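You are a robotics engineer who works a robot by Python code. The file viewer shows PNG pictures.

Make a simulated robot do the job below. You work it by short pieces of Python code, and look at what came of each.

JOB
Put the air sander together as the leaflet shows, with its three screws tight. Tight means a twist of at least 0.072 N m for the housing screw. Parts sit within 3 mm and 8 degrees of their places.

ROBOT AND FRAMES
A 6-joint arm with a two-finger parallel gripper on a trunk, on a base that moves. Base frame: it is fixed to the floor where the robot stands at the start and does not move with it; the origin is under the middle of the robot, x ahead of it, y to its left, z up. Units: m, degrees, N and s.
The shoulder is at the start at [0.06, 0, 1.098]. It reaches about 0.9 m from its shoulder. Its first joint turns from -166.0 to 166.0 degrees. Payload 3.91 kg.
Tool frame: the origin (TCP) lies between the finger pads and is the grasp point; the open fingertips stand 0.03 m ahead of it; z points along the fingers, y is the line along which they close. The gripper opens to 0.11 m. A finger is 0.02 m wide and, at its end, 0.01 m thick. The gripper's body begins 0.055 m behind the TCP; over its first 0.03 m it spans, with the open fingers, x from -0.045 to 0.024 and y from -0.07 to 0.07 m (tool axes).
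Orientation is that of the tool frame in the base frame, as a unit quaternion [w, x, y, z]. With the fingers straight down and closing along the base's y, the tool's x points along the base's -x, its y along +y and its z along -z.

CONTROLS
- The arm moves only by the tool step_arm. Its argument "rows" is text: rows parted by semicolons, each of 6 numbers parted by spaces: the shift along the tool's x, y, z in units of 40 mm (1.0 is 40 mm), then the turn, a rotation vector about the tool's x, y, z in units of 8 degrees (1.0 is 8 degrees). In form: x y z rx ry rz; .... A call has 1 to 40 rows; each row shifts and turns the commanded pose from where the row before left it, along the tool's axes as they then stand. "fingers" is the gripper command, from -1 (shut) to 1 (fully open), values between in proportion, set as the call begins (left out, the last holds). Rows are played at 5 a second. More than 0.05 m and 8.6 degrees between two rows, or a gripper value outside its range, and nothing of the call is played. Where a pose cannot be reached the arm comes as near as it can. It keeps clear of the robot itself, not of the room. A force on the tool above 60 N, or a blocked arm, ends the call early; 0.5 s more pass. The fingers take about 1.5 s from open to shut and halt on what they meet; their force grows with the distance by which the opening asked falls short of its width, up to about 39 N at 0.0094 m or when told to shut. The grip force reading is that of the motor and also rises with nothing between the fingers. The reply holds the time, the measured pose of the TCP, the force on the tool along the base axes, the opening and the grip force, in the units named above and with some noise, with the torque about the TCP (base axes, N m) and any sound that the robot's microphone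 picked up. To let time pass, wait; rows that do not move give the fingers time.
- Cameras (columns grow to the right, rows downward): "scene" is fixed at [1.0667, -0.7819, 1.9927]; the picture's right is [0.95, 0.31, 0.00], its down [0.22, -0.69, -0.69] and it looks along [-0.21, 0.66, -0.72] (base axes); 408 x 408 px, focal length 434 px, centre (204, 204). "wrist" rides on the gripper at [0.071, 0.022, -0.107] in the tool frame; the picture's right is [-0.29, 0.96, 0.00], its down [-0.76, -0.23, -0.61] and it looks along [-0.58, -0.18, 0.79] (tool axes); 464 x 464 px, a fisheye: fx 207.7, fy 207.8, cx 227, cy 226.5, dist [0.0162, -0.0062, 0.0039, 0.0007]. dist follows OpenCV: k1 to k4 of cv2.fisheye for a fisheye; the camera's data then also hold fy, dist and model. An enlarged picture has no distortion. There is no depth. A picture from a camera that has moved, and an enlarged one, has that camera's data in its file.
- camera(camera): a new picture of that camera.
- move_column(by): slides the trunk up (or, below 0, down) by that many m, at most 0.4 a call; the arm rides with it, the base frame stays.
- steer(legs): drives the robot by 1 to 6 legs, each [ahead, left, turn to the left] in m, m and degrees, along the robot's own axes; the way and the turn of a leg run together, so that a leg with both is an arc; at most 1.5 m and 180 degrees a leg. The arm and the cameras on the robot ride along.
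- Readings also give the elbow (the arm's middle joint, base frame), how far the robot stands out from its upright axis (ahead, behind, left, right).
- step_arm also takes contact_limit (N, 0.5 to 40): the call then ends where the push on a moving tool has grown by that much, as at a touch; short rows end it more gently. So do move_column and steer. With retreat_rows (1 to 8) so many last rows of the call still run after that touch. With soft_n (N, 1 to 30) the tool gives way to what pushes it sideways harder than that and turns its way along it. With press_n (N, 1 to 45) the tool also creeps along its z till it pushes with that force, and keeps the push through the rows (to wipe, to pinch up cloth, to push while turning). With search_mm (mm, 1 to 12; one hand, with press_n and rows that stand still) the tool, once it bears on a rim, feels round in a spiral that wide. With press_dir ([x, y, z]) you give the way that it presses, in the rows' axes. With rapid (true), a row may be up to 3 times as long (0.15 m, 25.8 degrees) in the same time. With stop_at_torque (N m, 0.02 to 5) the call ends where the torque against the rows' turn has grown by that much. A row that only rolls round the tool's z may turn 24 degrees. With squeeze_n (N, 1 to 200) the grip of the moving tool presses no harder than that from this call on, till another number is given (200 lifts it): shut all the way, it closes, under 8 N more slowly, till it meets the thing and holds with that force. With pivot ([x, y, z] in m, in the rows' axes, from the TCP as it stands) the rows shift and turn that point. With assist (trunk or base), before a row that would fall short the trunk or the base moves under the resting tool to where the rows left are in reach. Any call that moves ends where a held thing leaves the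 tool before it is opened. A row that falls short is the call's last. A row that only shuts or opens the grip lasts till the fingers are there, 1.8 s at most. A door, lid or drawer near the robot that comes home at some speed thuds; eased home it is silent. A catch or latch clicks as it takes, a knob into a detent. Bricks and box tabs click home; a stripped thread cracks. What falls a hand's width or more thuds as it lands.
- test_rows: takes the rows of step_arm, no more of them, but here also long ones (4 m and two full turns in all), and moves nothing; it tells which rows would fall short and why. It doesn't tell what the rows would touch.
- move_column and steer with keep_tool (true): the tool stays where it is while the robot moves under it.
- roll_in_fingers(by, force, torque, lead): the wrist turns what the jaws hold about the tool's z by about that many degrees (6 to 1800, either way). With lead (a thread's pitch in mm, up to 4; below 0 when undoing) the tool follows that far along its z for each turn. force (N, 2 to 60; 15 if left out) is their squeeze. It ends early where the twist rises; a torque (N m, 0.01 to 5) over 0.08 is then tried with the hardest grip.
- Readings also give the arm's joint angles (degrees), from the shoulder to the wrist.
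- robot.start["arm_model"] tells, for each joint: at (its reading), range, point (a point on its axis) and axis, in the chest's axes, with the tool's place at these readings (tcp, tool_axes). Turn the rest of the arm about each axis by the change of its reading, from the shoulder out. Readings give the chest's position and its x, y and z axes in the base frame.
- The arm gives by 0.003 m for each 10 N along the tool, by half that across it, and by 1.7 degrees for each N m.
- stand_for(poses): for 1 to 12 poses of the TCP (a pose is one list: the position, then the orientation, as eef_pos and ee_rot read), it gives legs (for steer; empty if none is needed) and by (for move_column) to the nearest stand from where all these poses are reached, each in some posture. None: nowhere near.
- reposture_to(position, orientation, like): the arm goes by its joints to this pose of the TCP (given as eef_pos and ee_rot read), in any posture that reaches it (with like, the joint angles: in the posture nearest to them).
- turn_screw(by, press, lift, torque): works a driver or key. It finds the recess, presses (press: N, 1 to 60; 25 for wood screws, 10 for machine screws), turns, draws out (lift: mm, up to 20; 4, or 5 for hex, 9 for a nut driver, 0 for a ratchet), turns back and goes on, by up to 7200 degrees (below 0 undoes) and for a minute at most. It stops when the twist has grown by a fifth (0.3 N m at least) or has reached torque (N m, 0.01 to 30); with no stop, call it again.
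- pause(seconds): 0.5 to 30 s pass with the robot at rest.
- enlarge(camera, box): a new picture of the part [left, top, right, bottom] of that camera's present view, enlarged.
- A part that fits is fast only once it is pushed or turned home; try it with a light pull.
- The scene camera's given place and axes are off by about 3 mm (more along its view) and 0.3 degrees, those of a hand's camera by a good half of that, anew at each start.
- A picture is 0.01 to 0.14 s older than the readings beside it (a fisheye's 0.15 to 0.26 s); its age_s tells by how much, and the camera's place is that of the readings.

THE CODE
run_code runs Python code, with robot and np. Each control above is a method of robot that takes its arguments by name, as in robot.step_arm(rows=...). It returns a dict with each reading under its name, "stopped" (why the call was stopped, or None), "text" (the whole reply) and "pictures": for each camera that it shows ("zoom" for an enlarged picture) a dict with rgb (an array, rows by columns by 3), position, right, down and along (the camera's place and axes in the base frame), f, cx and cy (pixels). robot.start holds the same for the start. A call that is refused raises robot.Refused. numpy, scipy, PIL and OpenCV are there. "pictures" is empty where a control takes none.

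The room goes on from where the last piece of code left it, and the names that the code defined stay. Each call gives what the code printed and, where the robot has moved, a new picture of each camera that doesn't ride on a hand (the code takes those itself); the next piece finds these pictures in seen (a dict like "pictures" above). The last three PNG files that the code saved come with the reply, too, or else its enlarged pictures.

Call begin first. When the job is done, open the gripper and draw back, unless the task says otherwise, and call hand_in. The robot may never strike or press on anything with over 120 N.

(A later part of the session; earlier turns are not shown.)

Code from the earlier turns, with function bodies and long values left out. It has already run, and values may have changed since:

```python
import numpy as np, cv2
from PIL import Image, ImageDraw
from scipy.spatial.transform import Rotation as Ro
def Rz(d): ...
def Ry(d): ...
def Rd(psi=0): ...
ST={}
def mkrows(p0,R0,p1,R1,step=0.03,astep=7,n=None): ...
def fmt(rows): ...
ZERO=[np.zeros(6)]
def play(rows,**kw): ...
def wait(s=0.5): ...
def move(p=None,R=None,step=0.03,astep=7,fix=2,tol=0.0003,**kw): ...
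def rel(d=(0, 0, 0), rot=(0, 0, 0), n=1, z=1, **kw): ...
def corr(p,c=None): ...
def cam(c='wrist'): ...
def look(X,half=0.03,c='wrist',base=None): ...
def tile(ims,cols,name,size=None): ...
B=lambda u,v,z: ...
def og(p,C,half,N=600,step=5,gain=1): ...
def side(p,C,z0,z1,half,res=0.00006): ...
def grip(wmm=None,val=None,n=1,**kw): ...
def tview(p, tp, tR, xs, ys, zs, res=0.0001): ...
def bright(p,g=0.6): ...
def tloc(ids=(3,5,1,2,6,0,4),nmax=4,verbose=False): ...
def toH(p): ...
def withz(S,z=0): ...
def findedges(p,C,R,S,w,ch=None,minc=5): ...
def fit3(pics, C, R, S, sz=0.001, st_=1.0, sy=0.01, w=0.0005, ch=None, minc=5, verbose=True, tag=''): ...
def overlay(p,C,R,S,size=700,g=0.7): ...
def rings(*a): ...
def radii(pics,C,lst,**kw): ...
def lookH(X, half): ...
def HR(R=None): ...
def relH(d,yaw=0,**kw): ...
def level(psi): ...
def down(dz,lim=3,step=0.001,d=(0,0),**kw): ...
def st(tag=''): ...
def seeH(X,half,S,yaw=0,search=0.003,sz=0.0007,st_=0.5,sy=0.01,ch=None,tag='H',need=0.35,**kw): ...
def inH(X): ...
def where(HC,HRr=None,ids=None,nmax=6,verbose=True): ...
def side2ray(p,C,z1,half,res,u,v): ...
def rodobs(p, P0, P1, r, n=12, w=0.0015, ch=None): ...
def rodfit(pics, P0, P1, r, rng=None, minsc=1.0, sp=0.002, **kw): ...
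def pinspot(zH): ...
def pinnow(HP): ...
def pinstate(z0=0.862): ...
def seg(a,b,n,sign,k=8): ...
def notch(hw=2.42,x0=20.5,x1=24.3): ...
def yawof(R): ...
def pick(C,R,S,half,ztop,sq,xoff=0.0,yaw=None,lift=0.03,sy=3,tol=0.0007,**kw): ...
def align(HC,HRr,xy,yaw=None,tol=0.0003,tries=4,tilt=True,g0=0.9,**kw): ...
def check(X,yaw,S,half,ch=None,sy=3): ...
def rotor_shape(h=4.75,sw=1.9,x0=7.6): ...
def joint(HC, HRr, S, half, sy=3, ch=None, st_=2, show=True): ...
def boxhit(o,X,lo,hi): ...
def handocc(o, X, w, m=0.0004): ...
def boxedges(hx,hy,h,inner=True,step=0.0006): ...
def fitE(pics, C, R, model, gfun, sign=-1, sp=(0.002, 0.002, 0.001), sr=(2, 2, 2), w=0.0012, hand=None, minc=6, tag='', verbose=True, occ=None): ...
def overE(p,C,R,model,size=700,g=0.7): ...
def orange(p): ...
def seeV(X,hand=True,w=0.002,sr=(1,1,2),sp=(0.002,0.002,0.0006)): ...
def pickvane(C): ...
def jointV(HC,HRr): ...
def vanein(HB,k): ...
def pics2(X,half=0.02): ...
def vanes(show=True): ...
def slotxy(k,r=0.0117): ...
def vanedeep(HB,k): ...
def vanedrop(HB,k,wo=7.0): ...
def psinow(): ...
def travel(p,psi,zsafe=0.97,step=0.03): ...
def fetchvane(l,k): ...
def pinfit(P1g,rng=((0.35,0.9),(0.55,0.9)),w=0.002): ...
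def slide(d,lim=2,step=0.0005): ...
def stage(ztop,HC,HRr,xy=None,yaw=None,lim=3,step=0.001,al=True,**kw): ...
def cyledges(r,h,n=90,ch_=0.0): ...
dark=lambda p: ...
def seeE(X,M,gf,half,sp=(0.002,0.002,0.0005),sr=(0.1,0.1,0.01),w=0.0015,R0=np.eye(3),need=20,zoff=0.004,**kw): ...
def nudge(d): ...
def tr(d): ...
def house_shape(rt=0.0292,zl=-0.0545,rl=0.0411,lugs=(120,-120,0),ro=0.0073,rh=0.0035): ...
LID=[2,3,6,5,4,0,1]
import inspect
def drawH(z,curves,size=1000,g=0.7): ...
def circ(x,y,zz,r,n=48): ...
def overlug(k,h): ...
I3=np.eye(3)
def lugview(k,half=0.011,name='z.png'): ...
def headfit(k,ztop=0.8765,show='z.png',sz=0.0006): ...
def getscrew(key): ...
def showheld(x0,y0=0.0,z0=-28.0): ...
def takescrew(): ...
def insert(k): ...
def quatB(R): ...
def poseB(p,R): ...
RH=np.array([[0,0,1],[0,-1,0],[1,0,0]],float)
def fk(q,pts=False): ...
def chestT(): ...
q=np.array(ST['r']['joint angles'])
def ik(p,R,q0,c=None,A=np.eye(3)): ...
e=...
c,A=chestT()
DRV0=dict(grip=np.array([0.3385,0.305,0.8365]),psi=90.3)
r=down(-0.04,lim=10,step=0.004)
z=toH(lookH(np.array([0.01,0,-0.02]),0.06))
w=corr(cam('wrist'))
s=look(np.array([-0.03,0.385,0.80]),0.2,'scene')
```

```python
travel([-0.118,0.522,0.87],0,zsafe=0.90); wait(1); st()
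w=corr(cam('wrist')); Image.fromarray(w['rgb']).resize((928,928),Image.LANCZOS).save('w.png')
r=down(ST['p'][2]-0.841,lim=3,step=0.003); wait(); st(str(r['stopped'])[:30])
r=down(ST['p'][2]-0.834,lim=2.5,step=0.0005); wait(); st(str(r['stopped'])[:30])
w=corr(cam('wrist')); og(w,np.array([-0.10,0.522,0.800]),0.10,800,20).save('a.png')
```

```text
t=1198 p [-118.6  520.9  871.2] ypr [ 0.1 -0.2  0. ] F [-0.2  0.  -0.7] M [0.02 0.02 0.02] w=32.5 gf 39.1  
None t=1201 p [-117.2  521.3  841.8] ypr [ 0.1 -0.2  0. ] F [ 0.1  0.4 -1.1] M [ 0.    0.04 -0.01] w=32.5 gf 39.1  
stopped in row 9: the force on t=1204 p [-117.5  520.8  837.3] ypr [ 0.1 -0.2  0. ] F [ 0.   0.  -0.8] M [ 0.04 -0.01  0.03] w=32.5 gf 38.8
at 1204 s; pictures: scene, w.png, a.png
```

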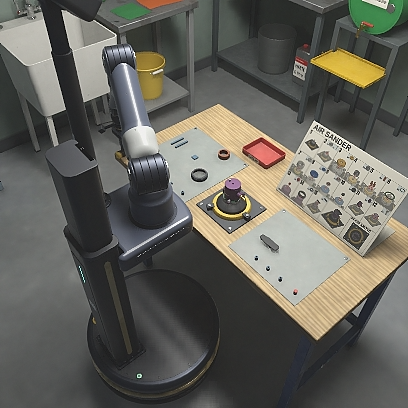

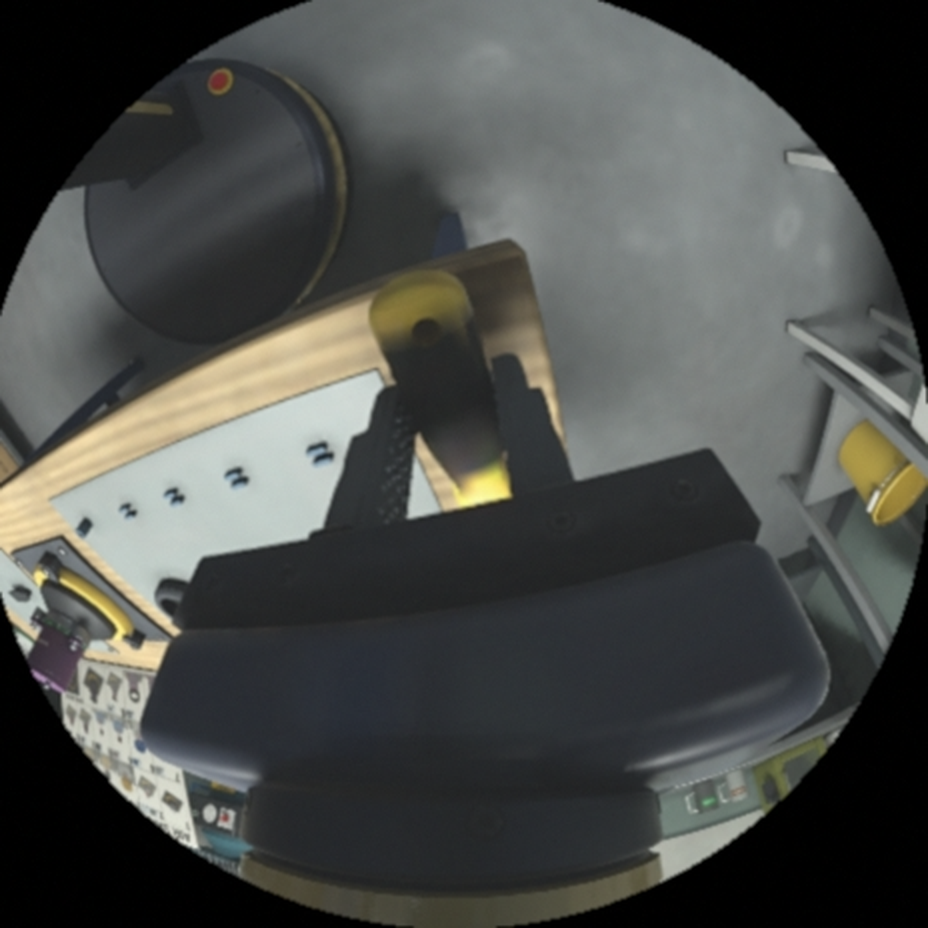

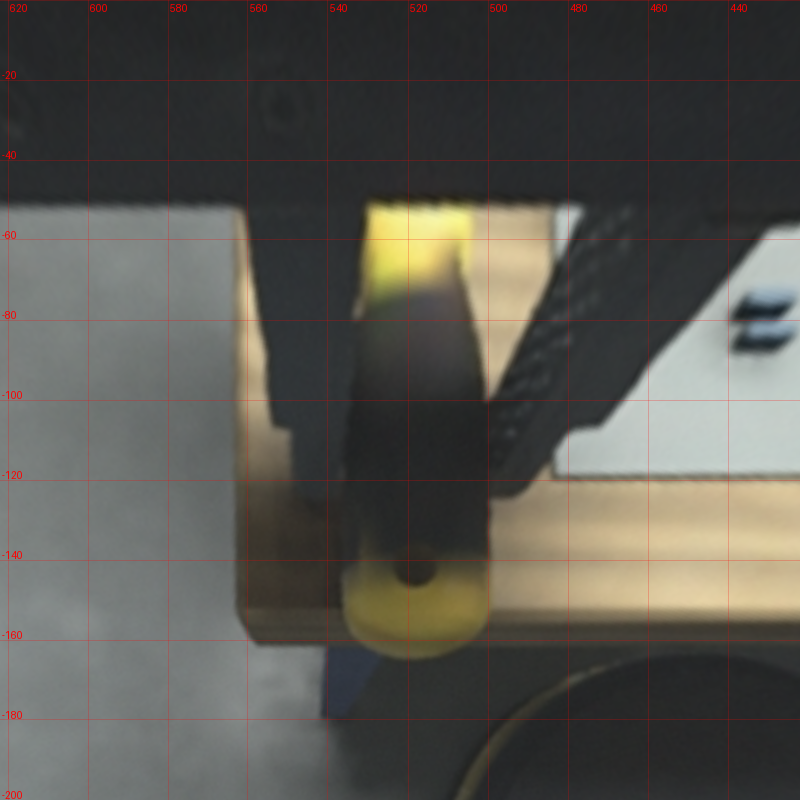

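```python
r=down(0.002,lim=3,step=0.0004); wait(); st(str(r['stopped'])[:30])
DRV1=dict(p=ST['p'].copy(),R=ST['R'].copy())
grip(60); wait(1.2); st()
r=down(-0.05,lim=5,step=0.005); wait(); st()
grip(100); wait(1)
DV=[]
for p,psi in [([-0.06,0.535,0.89],90),([-0.06,0.515,0.89],-90),([-0.02,0.50,0.89],0)]:
    travel(p,psi,zsafe=0.888); wait(1); st()
    z=corr(look(np.array([-0.065,0.521,0.815]),0.11)); z2=corr(look(np.array([-0.01,0.521,0.81]),0.05)); DV.append((z,z2))
ims=[og(v[0],np.array([-0.065,0.521,0.815]),0.11,660,20) for v in DV]
tile(ims,3,'a.png',660)
```

```text
stopped in row 4: the force on t=1206 p [-118.   520.8  837.3] ypr [ 0.1 -0.2  0. ] F [-0.   0.3 -0.8] M [0.03 0.02 0.02] w=32.5 gf 39.3  
 t=1207 p [-117.7  520.3  837.7] ypr [ 0.1 -0.2  0. ] F [-0.  -0.2  0. ] M [-0.01  0.   -0.02] w=59.5 gf 0.0  
 t=1210 p [-118.1  521.6  887.6] ypr [ 0.1 -0.2  0. ] F [-0.2  0.1  0.1] M [0.01 0.02 0.  ] w=59.5 gf 0.0  
 t=1217 p [-58.6 534.2 889.4] ypr [89.7  0.  -0. ] F [ 0.1 -0.1 -0. ] M [0.01 0.03 0.  ] w=99.5 gf 0.1  
 t=1225 p [-60.  514.7 889.6] ypr [-89.7  -0.2   0.2] F [ 0.1  0.  -0.1] M [ 0.04 -0.    0.  ] w=99.5 gf 0.1  
 t=1230 p [-20.3 499.4 890.3] ypr [ 0.1 -0.1  0.1] F [-0.1 -0.   0.1] M [-0.03  0.03  0.02] w=99.5 gf 0.1
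at 1230 s; pictures: scene, a.png
```

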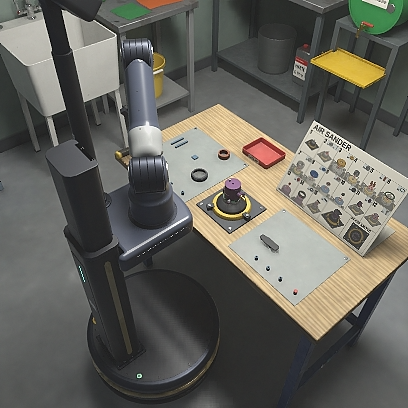

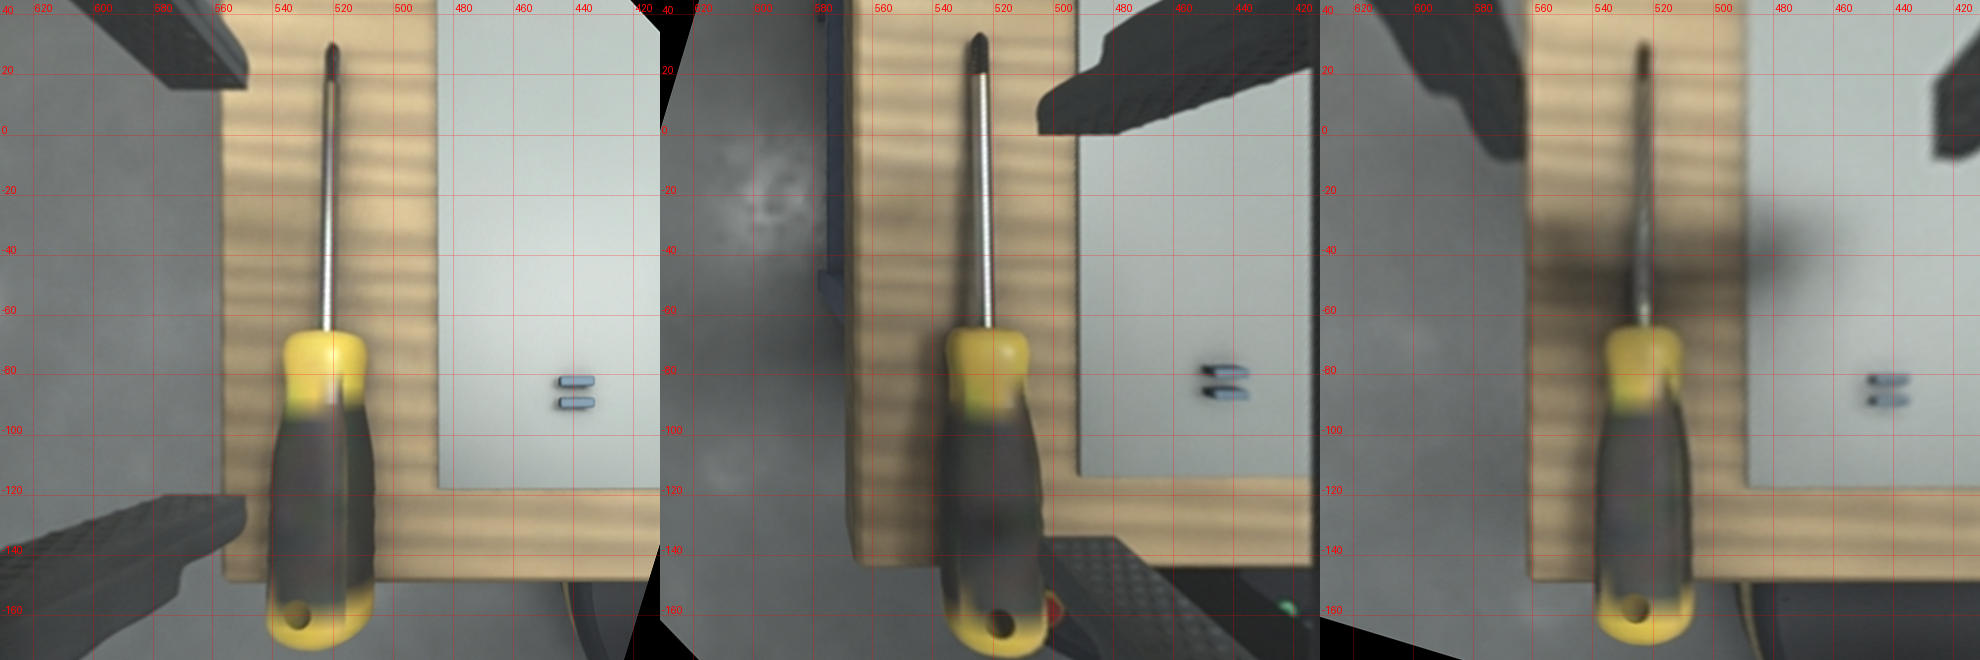

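```python
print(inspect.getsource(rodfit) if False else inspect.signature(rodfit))
ims=[]
for zz in (0.808,0.815):
    for v in DV[:2]:
        ims.append(og(v[1],np.array([-0.015,0.522,zz]),0.052,800,5).crop((280,0,520,800)))
im=Image.new('RGB',(240*4,800))
for i,x in enumerate(ims): im.paste(x,(240*i,0))
im.save('a.png')
for v in DV: print(np.round(v[0]['position']*1000,1))
ims=[]
for v in DV[:2]:
    ims.append(og(v[0],np.array([-0.118,0.522,0.817]),0.06,720,5))
tile(ims,2,'b.png',720)
```

```text
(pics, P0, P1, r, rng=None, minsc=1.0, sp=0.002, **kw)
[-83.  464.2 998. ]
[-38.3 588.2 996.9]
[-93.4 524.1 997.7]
at 1230 s; pictures: a.png, b.png
```

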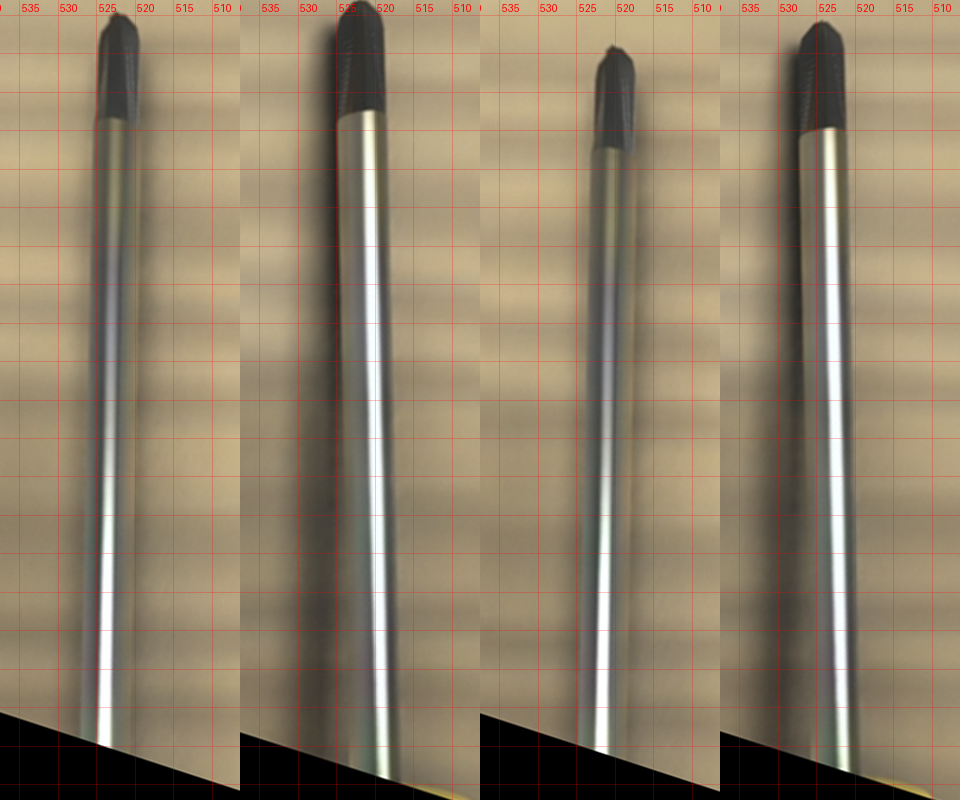

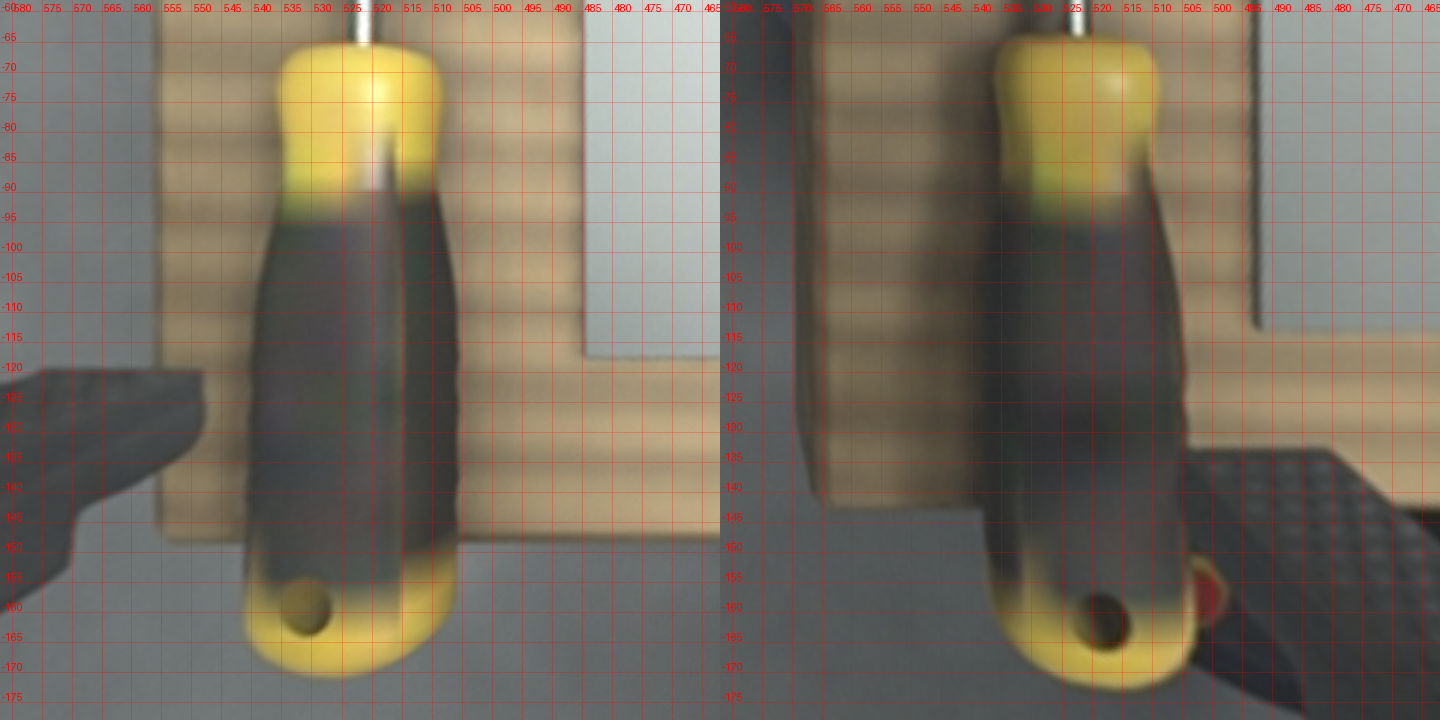

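```python
RG1=Ry(3.1)@RH; print(np.round(RG1,3))
uD=RG1[:,2]; PG=np.array([-0.1366,0.5221,0.8170])
grip(56); wait(1)
travel([-0.16,0.522,0.98],0,zsafe=0.98); wait(); st()
Pm=np.array([-0.23,0.522,0.96])
rows=mkrows(ST['p'],ST['R'],Pm,RG1,step=0.02,astep=5); print(len(rows))
t=robot.test_rows(rows=fmt(rows+mkrows(Pm,RG1,PG-uD*0.09,RG1,step=0.03)+mkrows(PG-uD*0.09,RG1,PG,RG1,step=0.03))); print(t['text'])
c,A=chestT(); q=np.array(ST['r']['joint angles'])
for s_ in np.linspace(0,1,6):
    Rm=Ro.from_rotvec(s_*Ro.from_matrix(RG1@ST['R'].T).as_rotvec()).as_matrix()@ST['R']; q,e=ik(ST['p']+(Pm-ST['p'])*s_,Rm,q,c,A); print(np.round(q),round(e*1000,1))
q,e=ik(PG-uD*0.09,RG1,q,c,A); print(np.round(q),e, np.round((c+fk(q,True)[2]@A.T)*1000))
```

```text
[[ 0.054  0.     0.999]
 [ 0.    -1.     0.   ]
 [ 0.999  0.    -0.054]]
 t=1237 p [-159.5  522.5  979.2] ypr [-0.1  0.1  0.2] F [-0.1  0.1 -0.2] M [ 0.01 -0.03 -0.03] w=56.4 gf 0.1  
36
Traceback (most recent call last):
  File "code149", line 8, in <module>
    t=robot.test_rows(rows=fmt(rows+mkrows(Pm,RG1,PG-uD*0.09,RG1,step=0.03)+mkrows(PG-uD*0.09,RG1,PG,RG1,step=0.03))); print(t['text'])
Refused: the rows must be a list of 1 to 40 entries
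at 1237 s; pictures: scene
```

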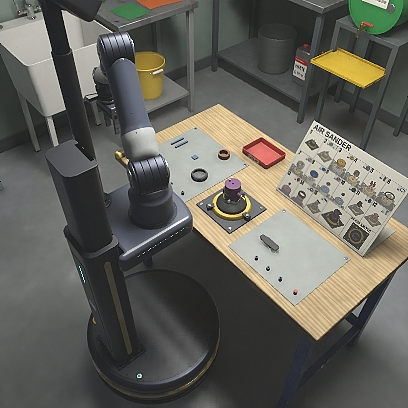

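```python
def jpath(p1,R1,qguess,n=24):
    c,A=chestT(); q0=np.array(ST['r']['joint angles']); q1,e=ik(np.array(p1),R1,qguess,c,A); print('q0',np.round(q0),'q1',np.round(q1),'err',round(e*1000,2))
    P=[];Rs=[];pts=[]
    p00,R00=fk(q0); dp=ST['p']-(c+A@p00); dR=ST['R']@(A@R00).T
    for s_ in np.linspace(0,1,n+1):
        u=s_
        p,R,J=fk(q0+(q1-q0)*u,True); P.append(c+A@p+dp*(1-u)); Rs.append(Ro.from_rotvec(Ro.from_matrix(dR).as_rotvec()*(1-u)).as_matrix()@A@R); pts.append(c+J@A.T)
    rows=[]
    for i in range(n): rows+=mkrows(P[i],Rs[i],P[i+1],Rs[i+1],n=1)
    return rows,np.array(P),Rs,np.array(pts)
rows,P,Rs,pts=jpath(Pm,RG1,[-100,60,0,95,-75,90,-10],n=30)
for i in range(0,31,5): print(np.round(P[i]*1000),np.round(Rs[i][:,2],2),np.round(Rs[i][:,0],2),'wrist',np.round(pts[i][5]*1000))
print(np.abs(np.array(rows)).max(0))
t=robot.test_rows(rows=fmt(rows+mkrows(Pm,RG1,PG-uD*0.09,RG1,n=4)+mkrows(PG-uD*0.09,RG1,PG,RG1,n=3))); print(t['text'])
```

```text
q0 [-75.  38.   0.  86.   0.  55.  74.] q1 [-109.   66.    0.   82.  -72.   97.  -30.] err 0.0
[-159.  522.  979.] [-0.  0. -1.] [-1.  0.  0.] wrist [-159.  521. 1184.]
[-172.  498.  951.] [ 0.15 -0.2  -0.97] [-0.87 -0.5  -0.03] wrist [-203.  539. 1150.]
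[-176.  481.  936.] [ 0.35 -0.34 -0.87] [-0.53 -0.84  0.11] wrist [-249.  551. 1115.]
[-177.  475.  932.] [ 0.58 -0.39 -0.71] [-0.15 -0.91  0.38] wrist [-297.  554. 1079.]
[-183.  482.  937.] [ 0.79 -0.34 -0.52] [ 0.13 -0.73  0.67] wrist [-344.  551. 1043.]
[-199.  499.  948.] [ 0.94 -0.2  -0.29] [ 0.2  -0.38  0.9 ] wrist [-391.  540. 1007.]
[-230.  522.  960.] [ 1.   -0.   -0.05] [0.05 0.   1.  ] wrist [-435.  522.  971.]
[0.0909 0.1299 0.2005 0.4108 0.3245 0.7492]
every row is in reach
at 1237 s; pictures: scene
```

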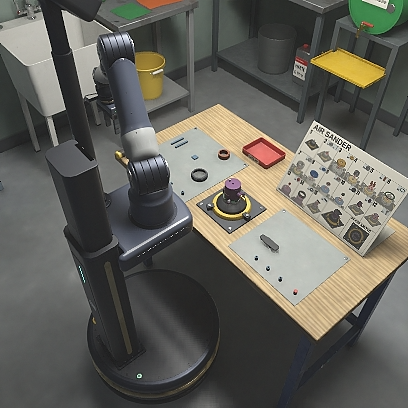

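```python
r=play(rows+ZERO); print(r['stopped']); wait(); print(np.round(ST['p']*1000,1),np.round(ST['R'],3),ST['r']['joint angles'])
r=move(PG-uD*0.09+[0,0,0.03],RG1,fix=0,step=0.015); print(r['stopped']); wait(1); print(np.round(ST['p']*1000,1),np.round(ST['R'],3),ST['r']['joint angles'],ST['F'])
w=corr(cam('wrist')); Image.fromarray(w['rgb']).resize((928,928),Image.LANCZOS).save('w.png')
s=look(np.array([-0.2,0.522,0.83]),0.25,'scene'); Image.fromarray(s['rgb']).resize((800,800),Image.LANCZOS).save('s.png')
```

```text
None
[-230.1  520.6  960.1] [[ 0.049 -0.     0.999]
 [ 0.007 -1.    -0.001]
 [ 0.999  0.007 -0.049]] [-108.9, 65.8, 0.0, 82.6, -72.6, 97.1, -30.3]
None
[-226.6  522.9  852.8] [[ 0.055  0.001  0.999]
 [ 0.002 -1.     0.001]
 [ 0.999  0.002 -0.055]] [-108.3, 81.4, 0.0, 73.4, -72.3, 94.7, -24.0] [-0.7961  0.3259 -0.4   ]
at 1247 s; pictures: scene, w.png, s.png
```

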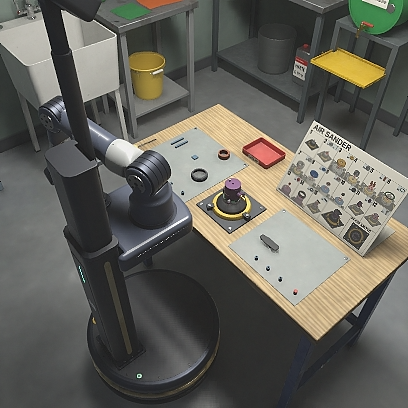

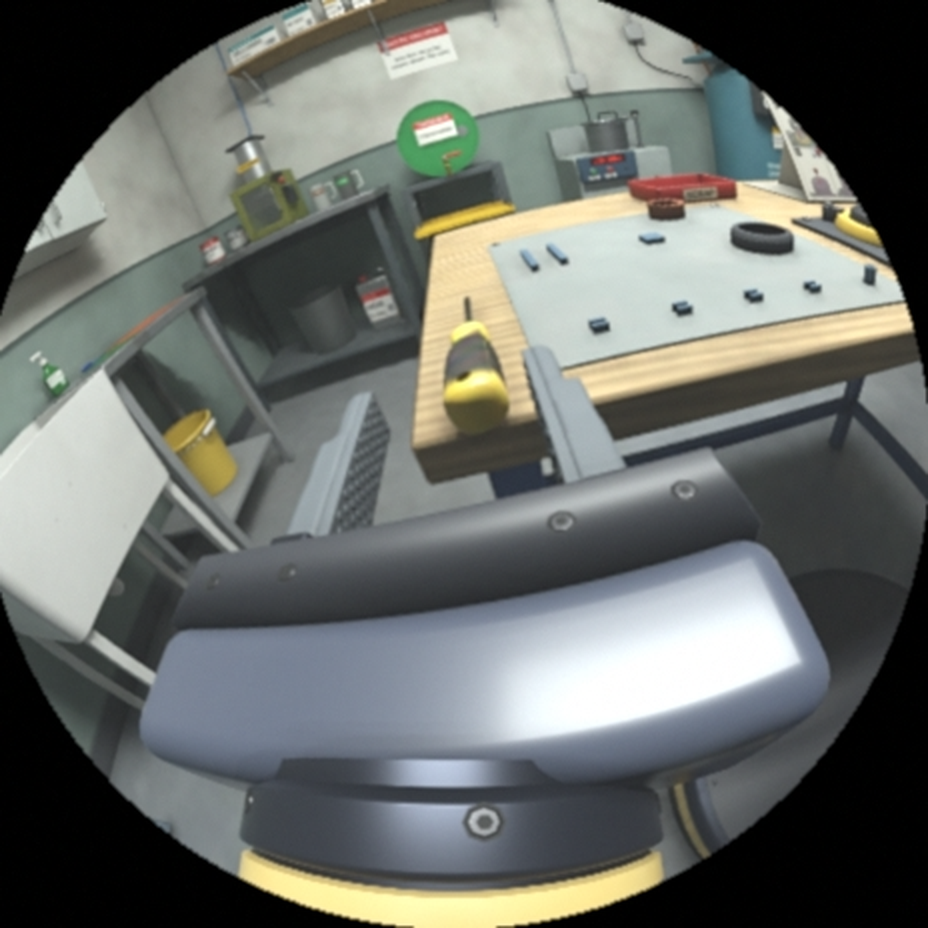

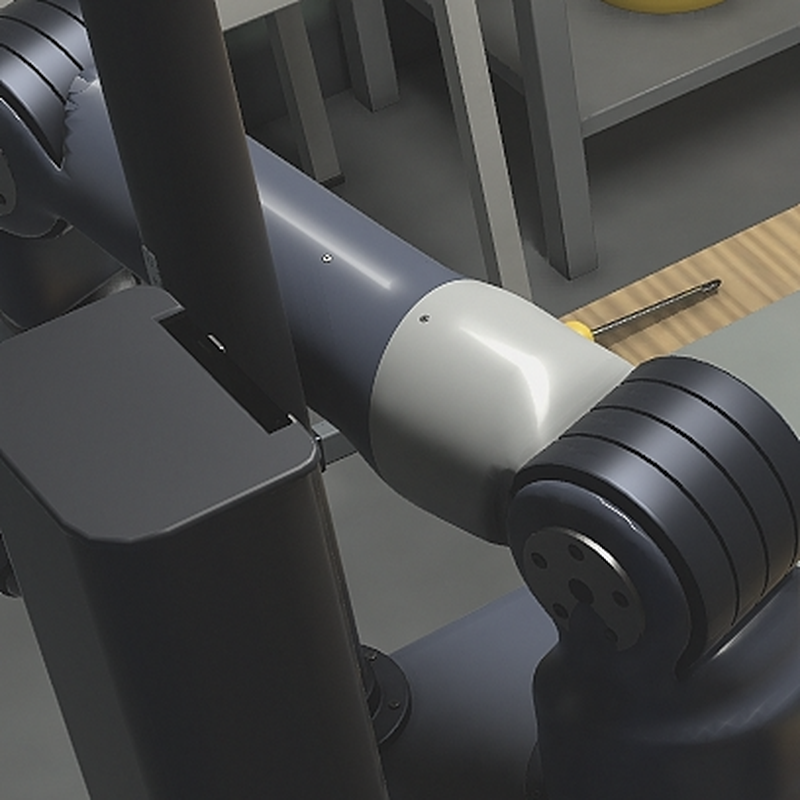

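```python
def st2(tag=''): print(tag,'t=%d'%ST['r']['clock'],np.round(ST['p']*1000,1),'dR',np.round(Ro.from_matrix(ST['R']@RG1.T).as_rotvec(degrees=True),2),'F',np.round(ST['F'],1),'w',ST['r']['grip_width'],ST['r']['gripper_force'])
r=move(PG-uD*0.075,RG1,fix=0,step=0.008,contact_limit=6); print(r['stopped']); wait(1); st2()
def drvmodel(P,R):
    # P: point on the axis 33 mm ahead of the handle's end ; R columns x,y,z(axis)
    cv=[]
    t=np.linspace(0,2*np.pi,40,endpoint=False)
    for s_,r_,n_,col in [(-22,16.2,4,'red'),(15,15.8,4,'red'),(63,13.3,2.5,'lime'),(158,3,2,'cyan'),(172,0.6,2,'cyan')]:
        rr=r_/(np.abs(np.cos(t))**n_+np.abs(np.sin(t))**n_)**(1/n_)
        cv.append((P+np.stack([rr*np.cos(t),rr*np.sin(t),s_+0*t],1)/1000@R.T,col))
    return cv
edge=np.array([[-0.152,l,0.8] for l in np.arange(0.46,0.562,0.003)]+[[a,0.562,0.8] for a in np.arange(-0.152,0.05,0.005)])
z=corr(look(PG+uD*0.01,0.06)); drawH(z,drvmodel(PG,RG1)+[(edge,'magenta')],size=1000,g=0.9).save('z.png')
```

```text
None
 t=1250 [-212.2  521.6  821.2] dR [ 0.31 -0.03  0.14] F [-0.4  0.1  0.6] w 0.0564 0.0
at 1250 s; pictures: scene, z.png
```

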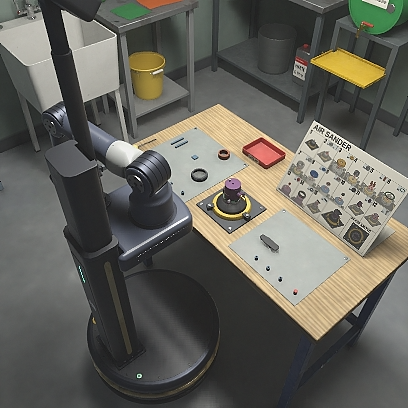

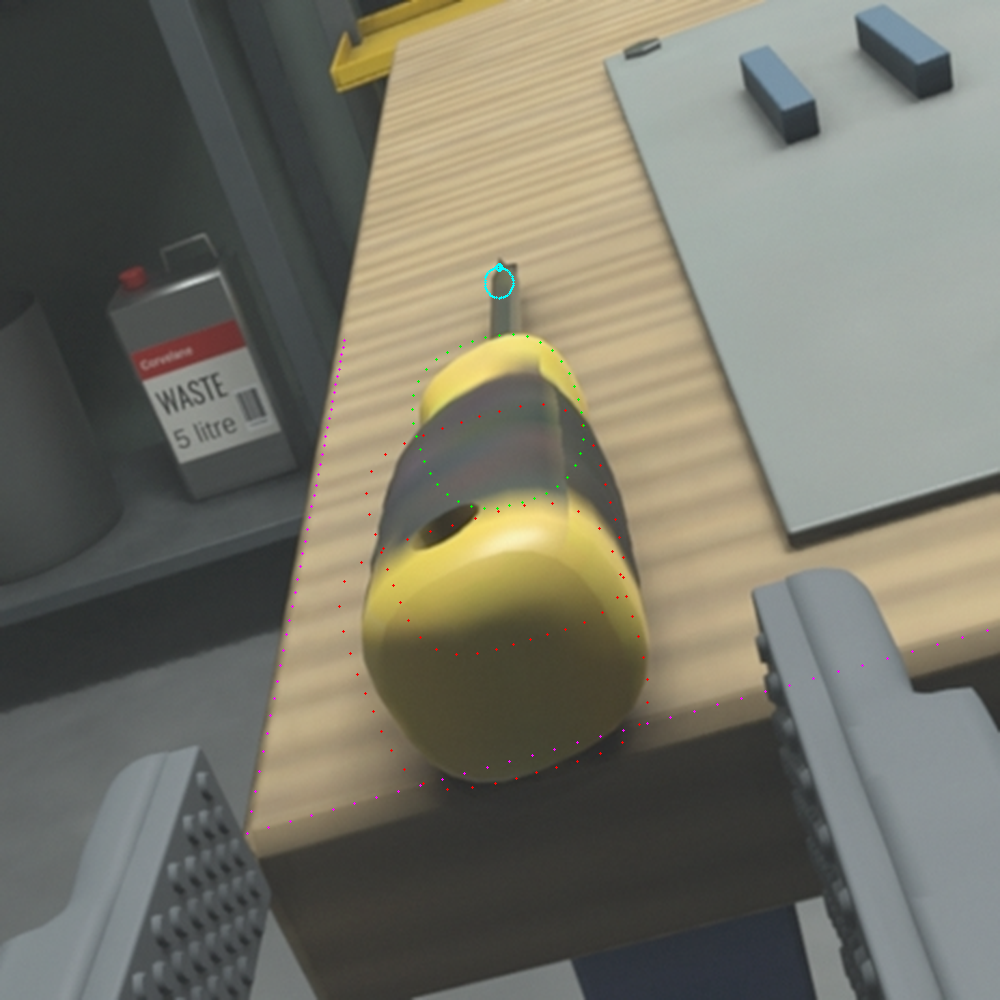

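```python
r=move(PG+[0,-0.0003,0],RG1,fix=0,step=0.005,contact_limit=4); print(r['stopped']); wait(1); st2()
z=corr(look(PG+uD*0.03,0.045)); drawH(z,drvmodel(PG,RG1)+[(edge,'magenta')],size=1000,g=0.9).save('z.png')
```

```text
None
 t=1255 [-136.4  522.1  816.1] dR [ 0.31 -0.03  0.  ] F [0.3 0.2 0.1] w 0.0564 0.2
at 1255 s; pictures: scene, z.png
```

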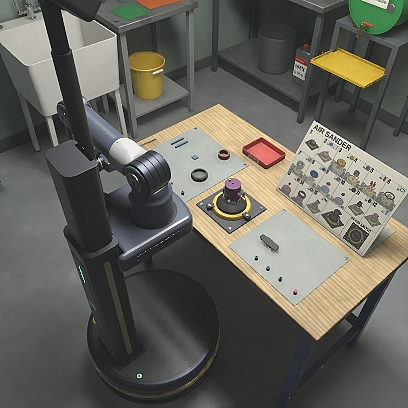

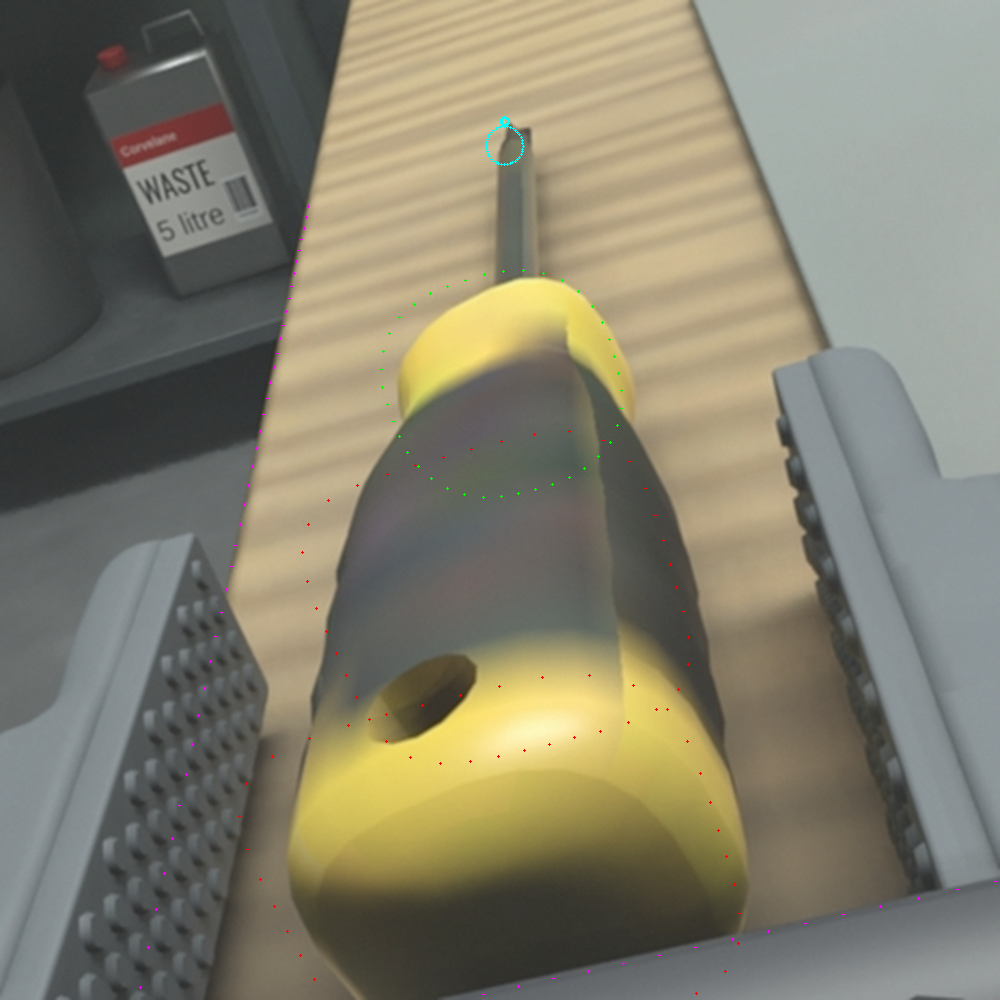

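```python
rel((0,0,0.0008),n=1); wait(); st2()
DRV2=dict(p=ST['p'].copy(),R=ST['R'].copy())
grip(val=-1,squeeze_n=12); wait(1.5); st2()
grip(val=-1,squeeze_n=200); wait(1); st2()
r=down(-0.04,lim=10,step=0.004); wait(1); st2(str(r['stopped']))
def toolview(X,half):
    z=toH(lookH(np.array(X),half)); return z
FLm=np.diag([-1.,1,-1])
z=toolview([0,0,-0.06],0.05); drawH(z,drvmodel(np.zeros(3),FLm),size=1000,g=0.9).save('z.png')
s=look(ST['p']+uD*0.1,0.12,'scene'); Image.fromarray(s['rgb']).resize((800,800),Image.LANCZOS).save('s.png')
```

```text
t=1256 [-137.2  522.4  816.2] dR [ 0.31 -0.03  0.14] F [-0.3 -0.8  0.1] w 0.0564 0.2
 t=1260 [-137.   522.2  816.5] dR [0.1  0.09 0.08] F [-0.4 -1.2  3.4] w 0.0334 11.3
 t=1262 [-136.9  522.4  816.5] dR [-0.09  0.1  -0.1 ] F [-0.8 -0.1  3.1] w 0.033 37.5
None t=1265 [-136.2  522.5  858. ] dR [-0.02  0.06 -0.17] F [ 0.1  0.3 -0.2] w 0.033 37.7
at 1265 s; pictures: scene, z.png, s.png
```

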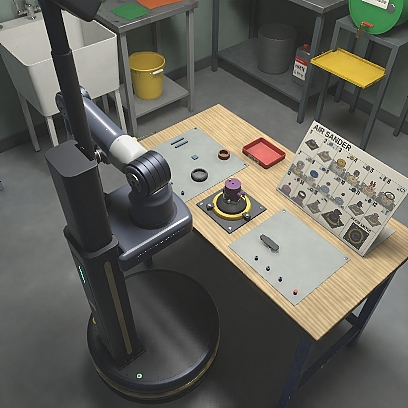

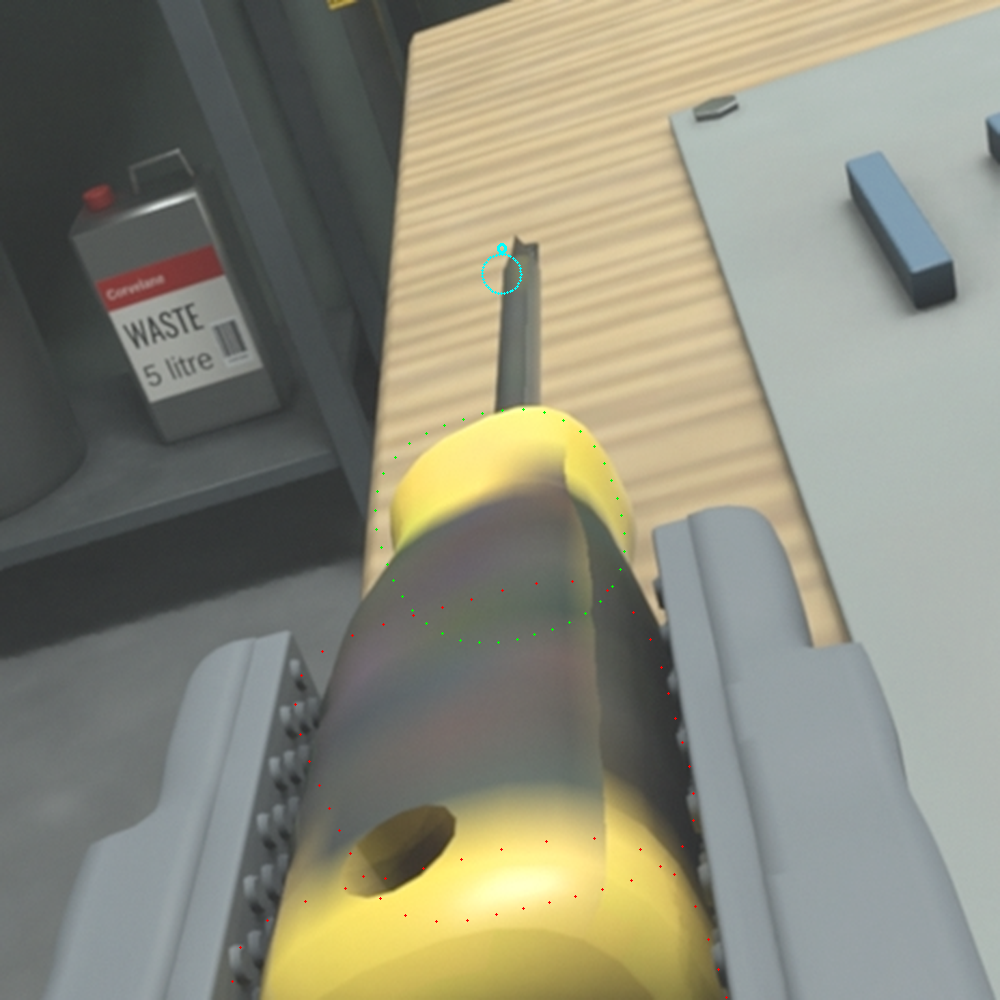

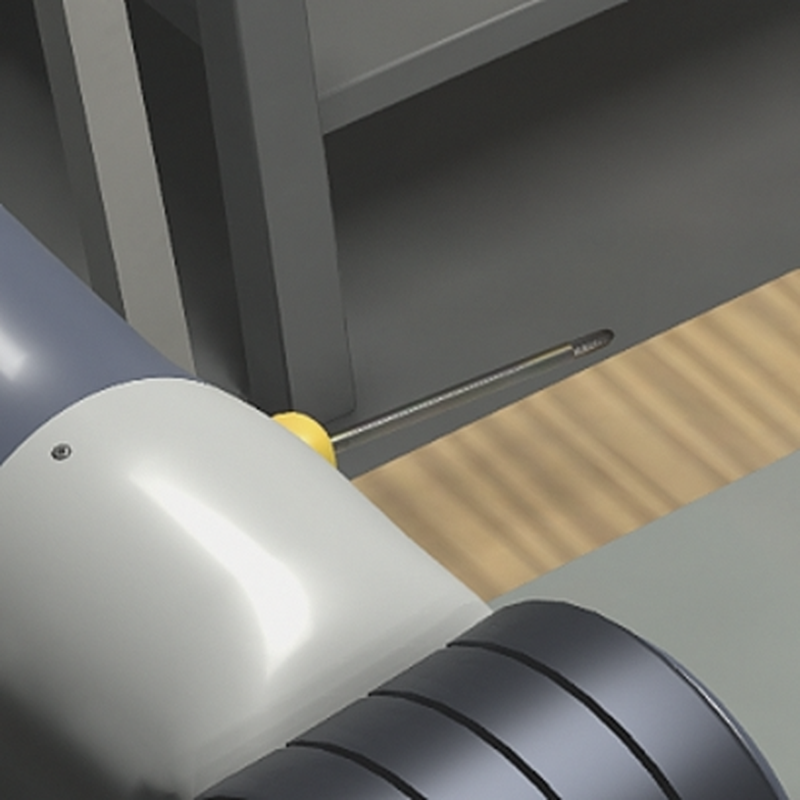

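```python
r=move(np.array([-0.15,0.50,1.06]),RG1,fix=0,step=0.015); print(r['stopped']); wait(); st2(); print(ST['r']['joint angles'])
rows,P,Rs,pts=jpath([-0.10,0.42,1.12],Rd(0),[-60,20,0,90,0,60,60],n=36)
for i in range(0,37,4): print(np.round(P[i]*1000),'tip',np.round((P[i]+Rs[i][:,2]*0.173)*1000),'wrist',np.round(pts[i][5]*1000))
print(np.abs(np.array(rows)).max(0))
print(robot.test_rows(rows=fmt(rows))['text'])
```

```text
None
 t=1269 [-151.   500.5 1060. ] dR [-0.09  0.1  -0.1 ] F [-0.6 -0.  -0.7] w 0.033 37.2
[-99.7, 48.9, 0.0, 94.4, -80.4, 93.1, -36.1]
q0 [-100.   49.    0.   94.  -80.   93.  -36.] q1 [-62.  17.   0.  90.   0.  72.  62.] err 0.0
[-151.  500. 1060.] tip [  22.  500. 1050.] wrist [-356.  501. 1072.]
[-126.  475. 1059.] tip [  41.  446. 1026.] wrist [-325.  508. 1100.]
[-110.  451. 1058.] tip [ 44. 400. 999.] wrist [-293.  511. 1129.]
[-101.  431. 1057.] tip [ 35. 364. 973.] wrist [-262.  510. 1157.]
[ -97.  416. 1057.] tip [ 15. 341. 949.] wrist [-230.  504. 1186.]
[ -97.  406. 1060.] tip [-10. 332. 931.] wrist [-200.  495. 1214.]
[ -99.  403. 1067.] tip [-38. 337. 919.] wrist [-171.  481. 1243.]
[-101.  405. 1079.] tip [-64. 355. 918.] wrist [-145.  464. 1271.]
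[-101.  411. 1096.] tip [-85. 384. 926.] wrist [-121.  444. 1298.]
[-100.  420. 1120.] tip [-100.  420.  947.] wrist [-100.  420. 1325.]
[0.0799 0.1629 0.1735 0.3503 0.2361 0.5617]
every row is in reach
at 1269 s; pictures: scene
```

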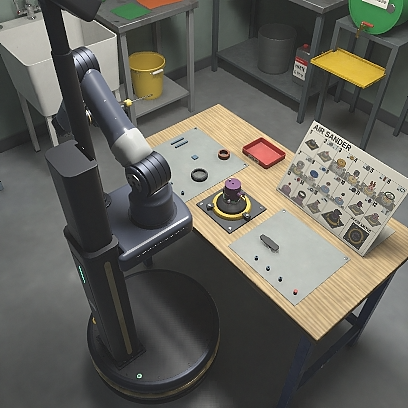

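```python
r=play(rows+ZERO); print(r['stopped']); wait(); st()
travel([0.12,0.15,1.05],0,zsafe=1.12); wait(1); st(); print(ST['r']['joint angles'])
DT=np.array([0.0,0.0033,-0.1725])
def tipworld(): return ST['p']+ST['R']@FLm@DT
z=toH(lookH(DT+[0,0,0.01],0.018)); 
s=look(tipworld()+[0,0,0.02],0.04,'scene')
tile([drawH(z,[(circ(DT[0]*1000,DT[1]*1000,DT[2]*1000,0.3),'red'),(circ(DT[0]*1000,DT[1]*1000,DT[2]*1000+14,3),'cyan')],size=800),drawH(s,[(circ(*(tipworld()*1000),0.3),'red'),(circ(*(tipworld()*1000+[0,0,14]),3),'cyan')],size=800)],2,'a.png',800)
```

```text
None
 t=1277 p [ -98.7  419.1 1118.8] ypr [ 0.1  0.2 -0. ] F [-0.  -0.2 -1.3] M [ 0.05 -0.08 -0.01] w=33.0 gf 37.3  
 t=1284 p [ 118.8  149.1 1048.4] ypr [0.1 0.3 0. ] F [ 0.1  0.1 -0.7] M [0.   0.04 0.  ] w=33.0 gf 37.6  
[-10.7, 25.4, 0.0, 92.7, 0.1, 62.0, 10.3]
at 1284 s; pictures: scene, a.png
```

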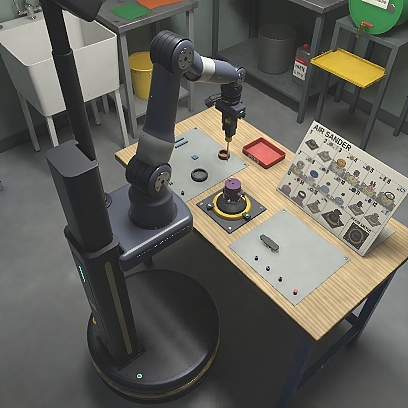

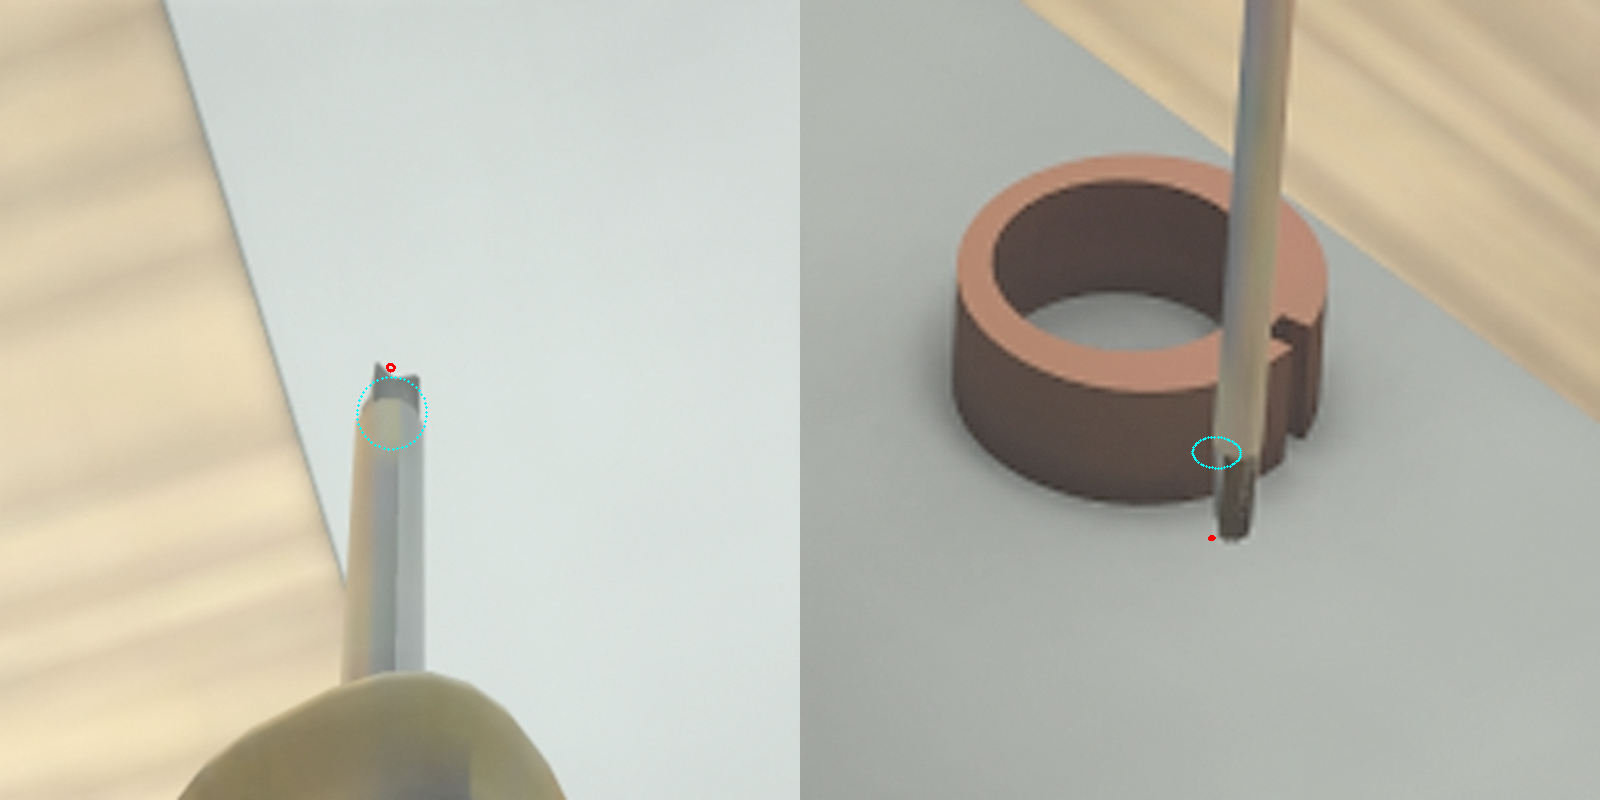

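```python
DT=np.array([0.0017,0.0025,-0.1725])
HEAD={0:np.array([0.01585,0.0465,0.8763]),1:np.array([0.0516,-0.0147,0.8763]),2:np.array([-0.0193,-0.0151,0.8763])}
def overhead(k,h,psi): return HEAD[k]+[0,0,h]-Rz(psi)@DT
travel(overhead(0,0.075,-30),-30,zsafe=1.125); wait(1); st(); print(ST['r']['joint angles'])
tloc(LID,6,True)
X,Rw=align(DT,I3,HEAD[0],tilt=False,tol=0.0006)
r=down(X[2]-HEAD[0][2]-0.02,lim=3,step=0.004); wait(1); st(str(r['stopped'])[:20])
def drvview(k,half=0.014,name='a.png'):
    X,Rw=where(DT,I3,verbose=False); print('tip',np.round(X*1000,2),'head',np.round(HEAD[k]*1000,2))
    z=corr(look((X+HEAD[k])/2,half,base=ST['b']),ST['c']); s=look((X+HEAD[k])/2,0.04,'scene')
    h=HEAD[k]*1000; x=X*1000
    cv=[(circ(*h,3.65),'red'),(circ(x[0],x[1],x[2]+14,3.0),'cyan'),(circ(*x,0.3),'cyan'),(circ(x[0],x[1],h[2],0.3),'yellow')]
    tile([drawH(z,cv,size=900),drawH(s,cv,size=1800).crop((450,450,1350,1350))],2,name,900); return z,s
z,s=drvview(0)
```

```text
t=1289 p [  12.9   44.1 1123.3] ypr [-30.3   0.   -0. ] F [ 0.2  0.  -1. ] M [ 0.02 -0.03 -0.02] w=33.0 gf 36.9  
[5.5, 2.8, 0.0, 105.4, 0.0, 71.8, 24.5]
locate [2, 3, 6, 5, 4, 0] res mrad [0.02 0.03 0.04 0.03 0.03 0.06] tcp [  11.89   45.02 1124.2 ] ypr [-30.21  -0.07  -0.01]
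  part [ 14.83  46.3  951.7 ] ypr [-30.21  -0.07  -0.01] err [1.02 0.2 ]
  part [ 15.88  46.27 951.43] ypr [-30.23   0.02  -0.02] err [-0.03  0.23]
None t=1295 p [  13.3   43.6 1070. ] ypr [-30.1   0.1  -0.1] F [ 0.2  0.  -0.8] M [-0.02  0.02  0.01] w=33.0 gf 36.8  
tip [ 15.33  45.5  897.18] head [ 15.85  46.5  876.3 ]
at 1295 s; pictures: scene, a.png
```

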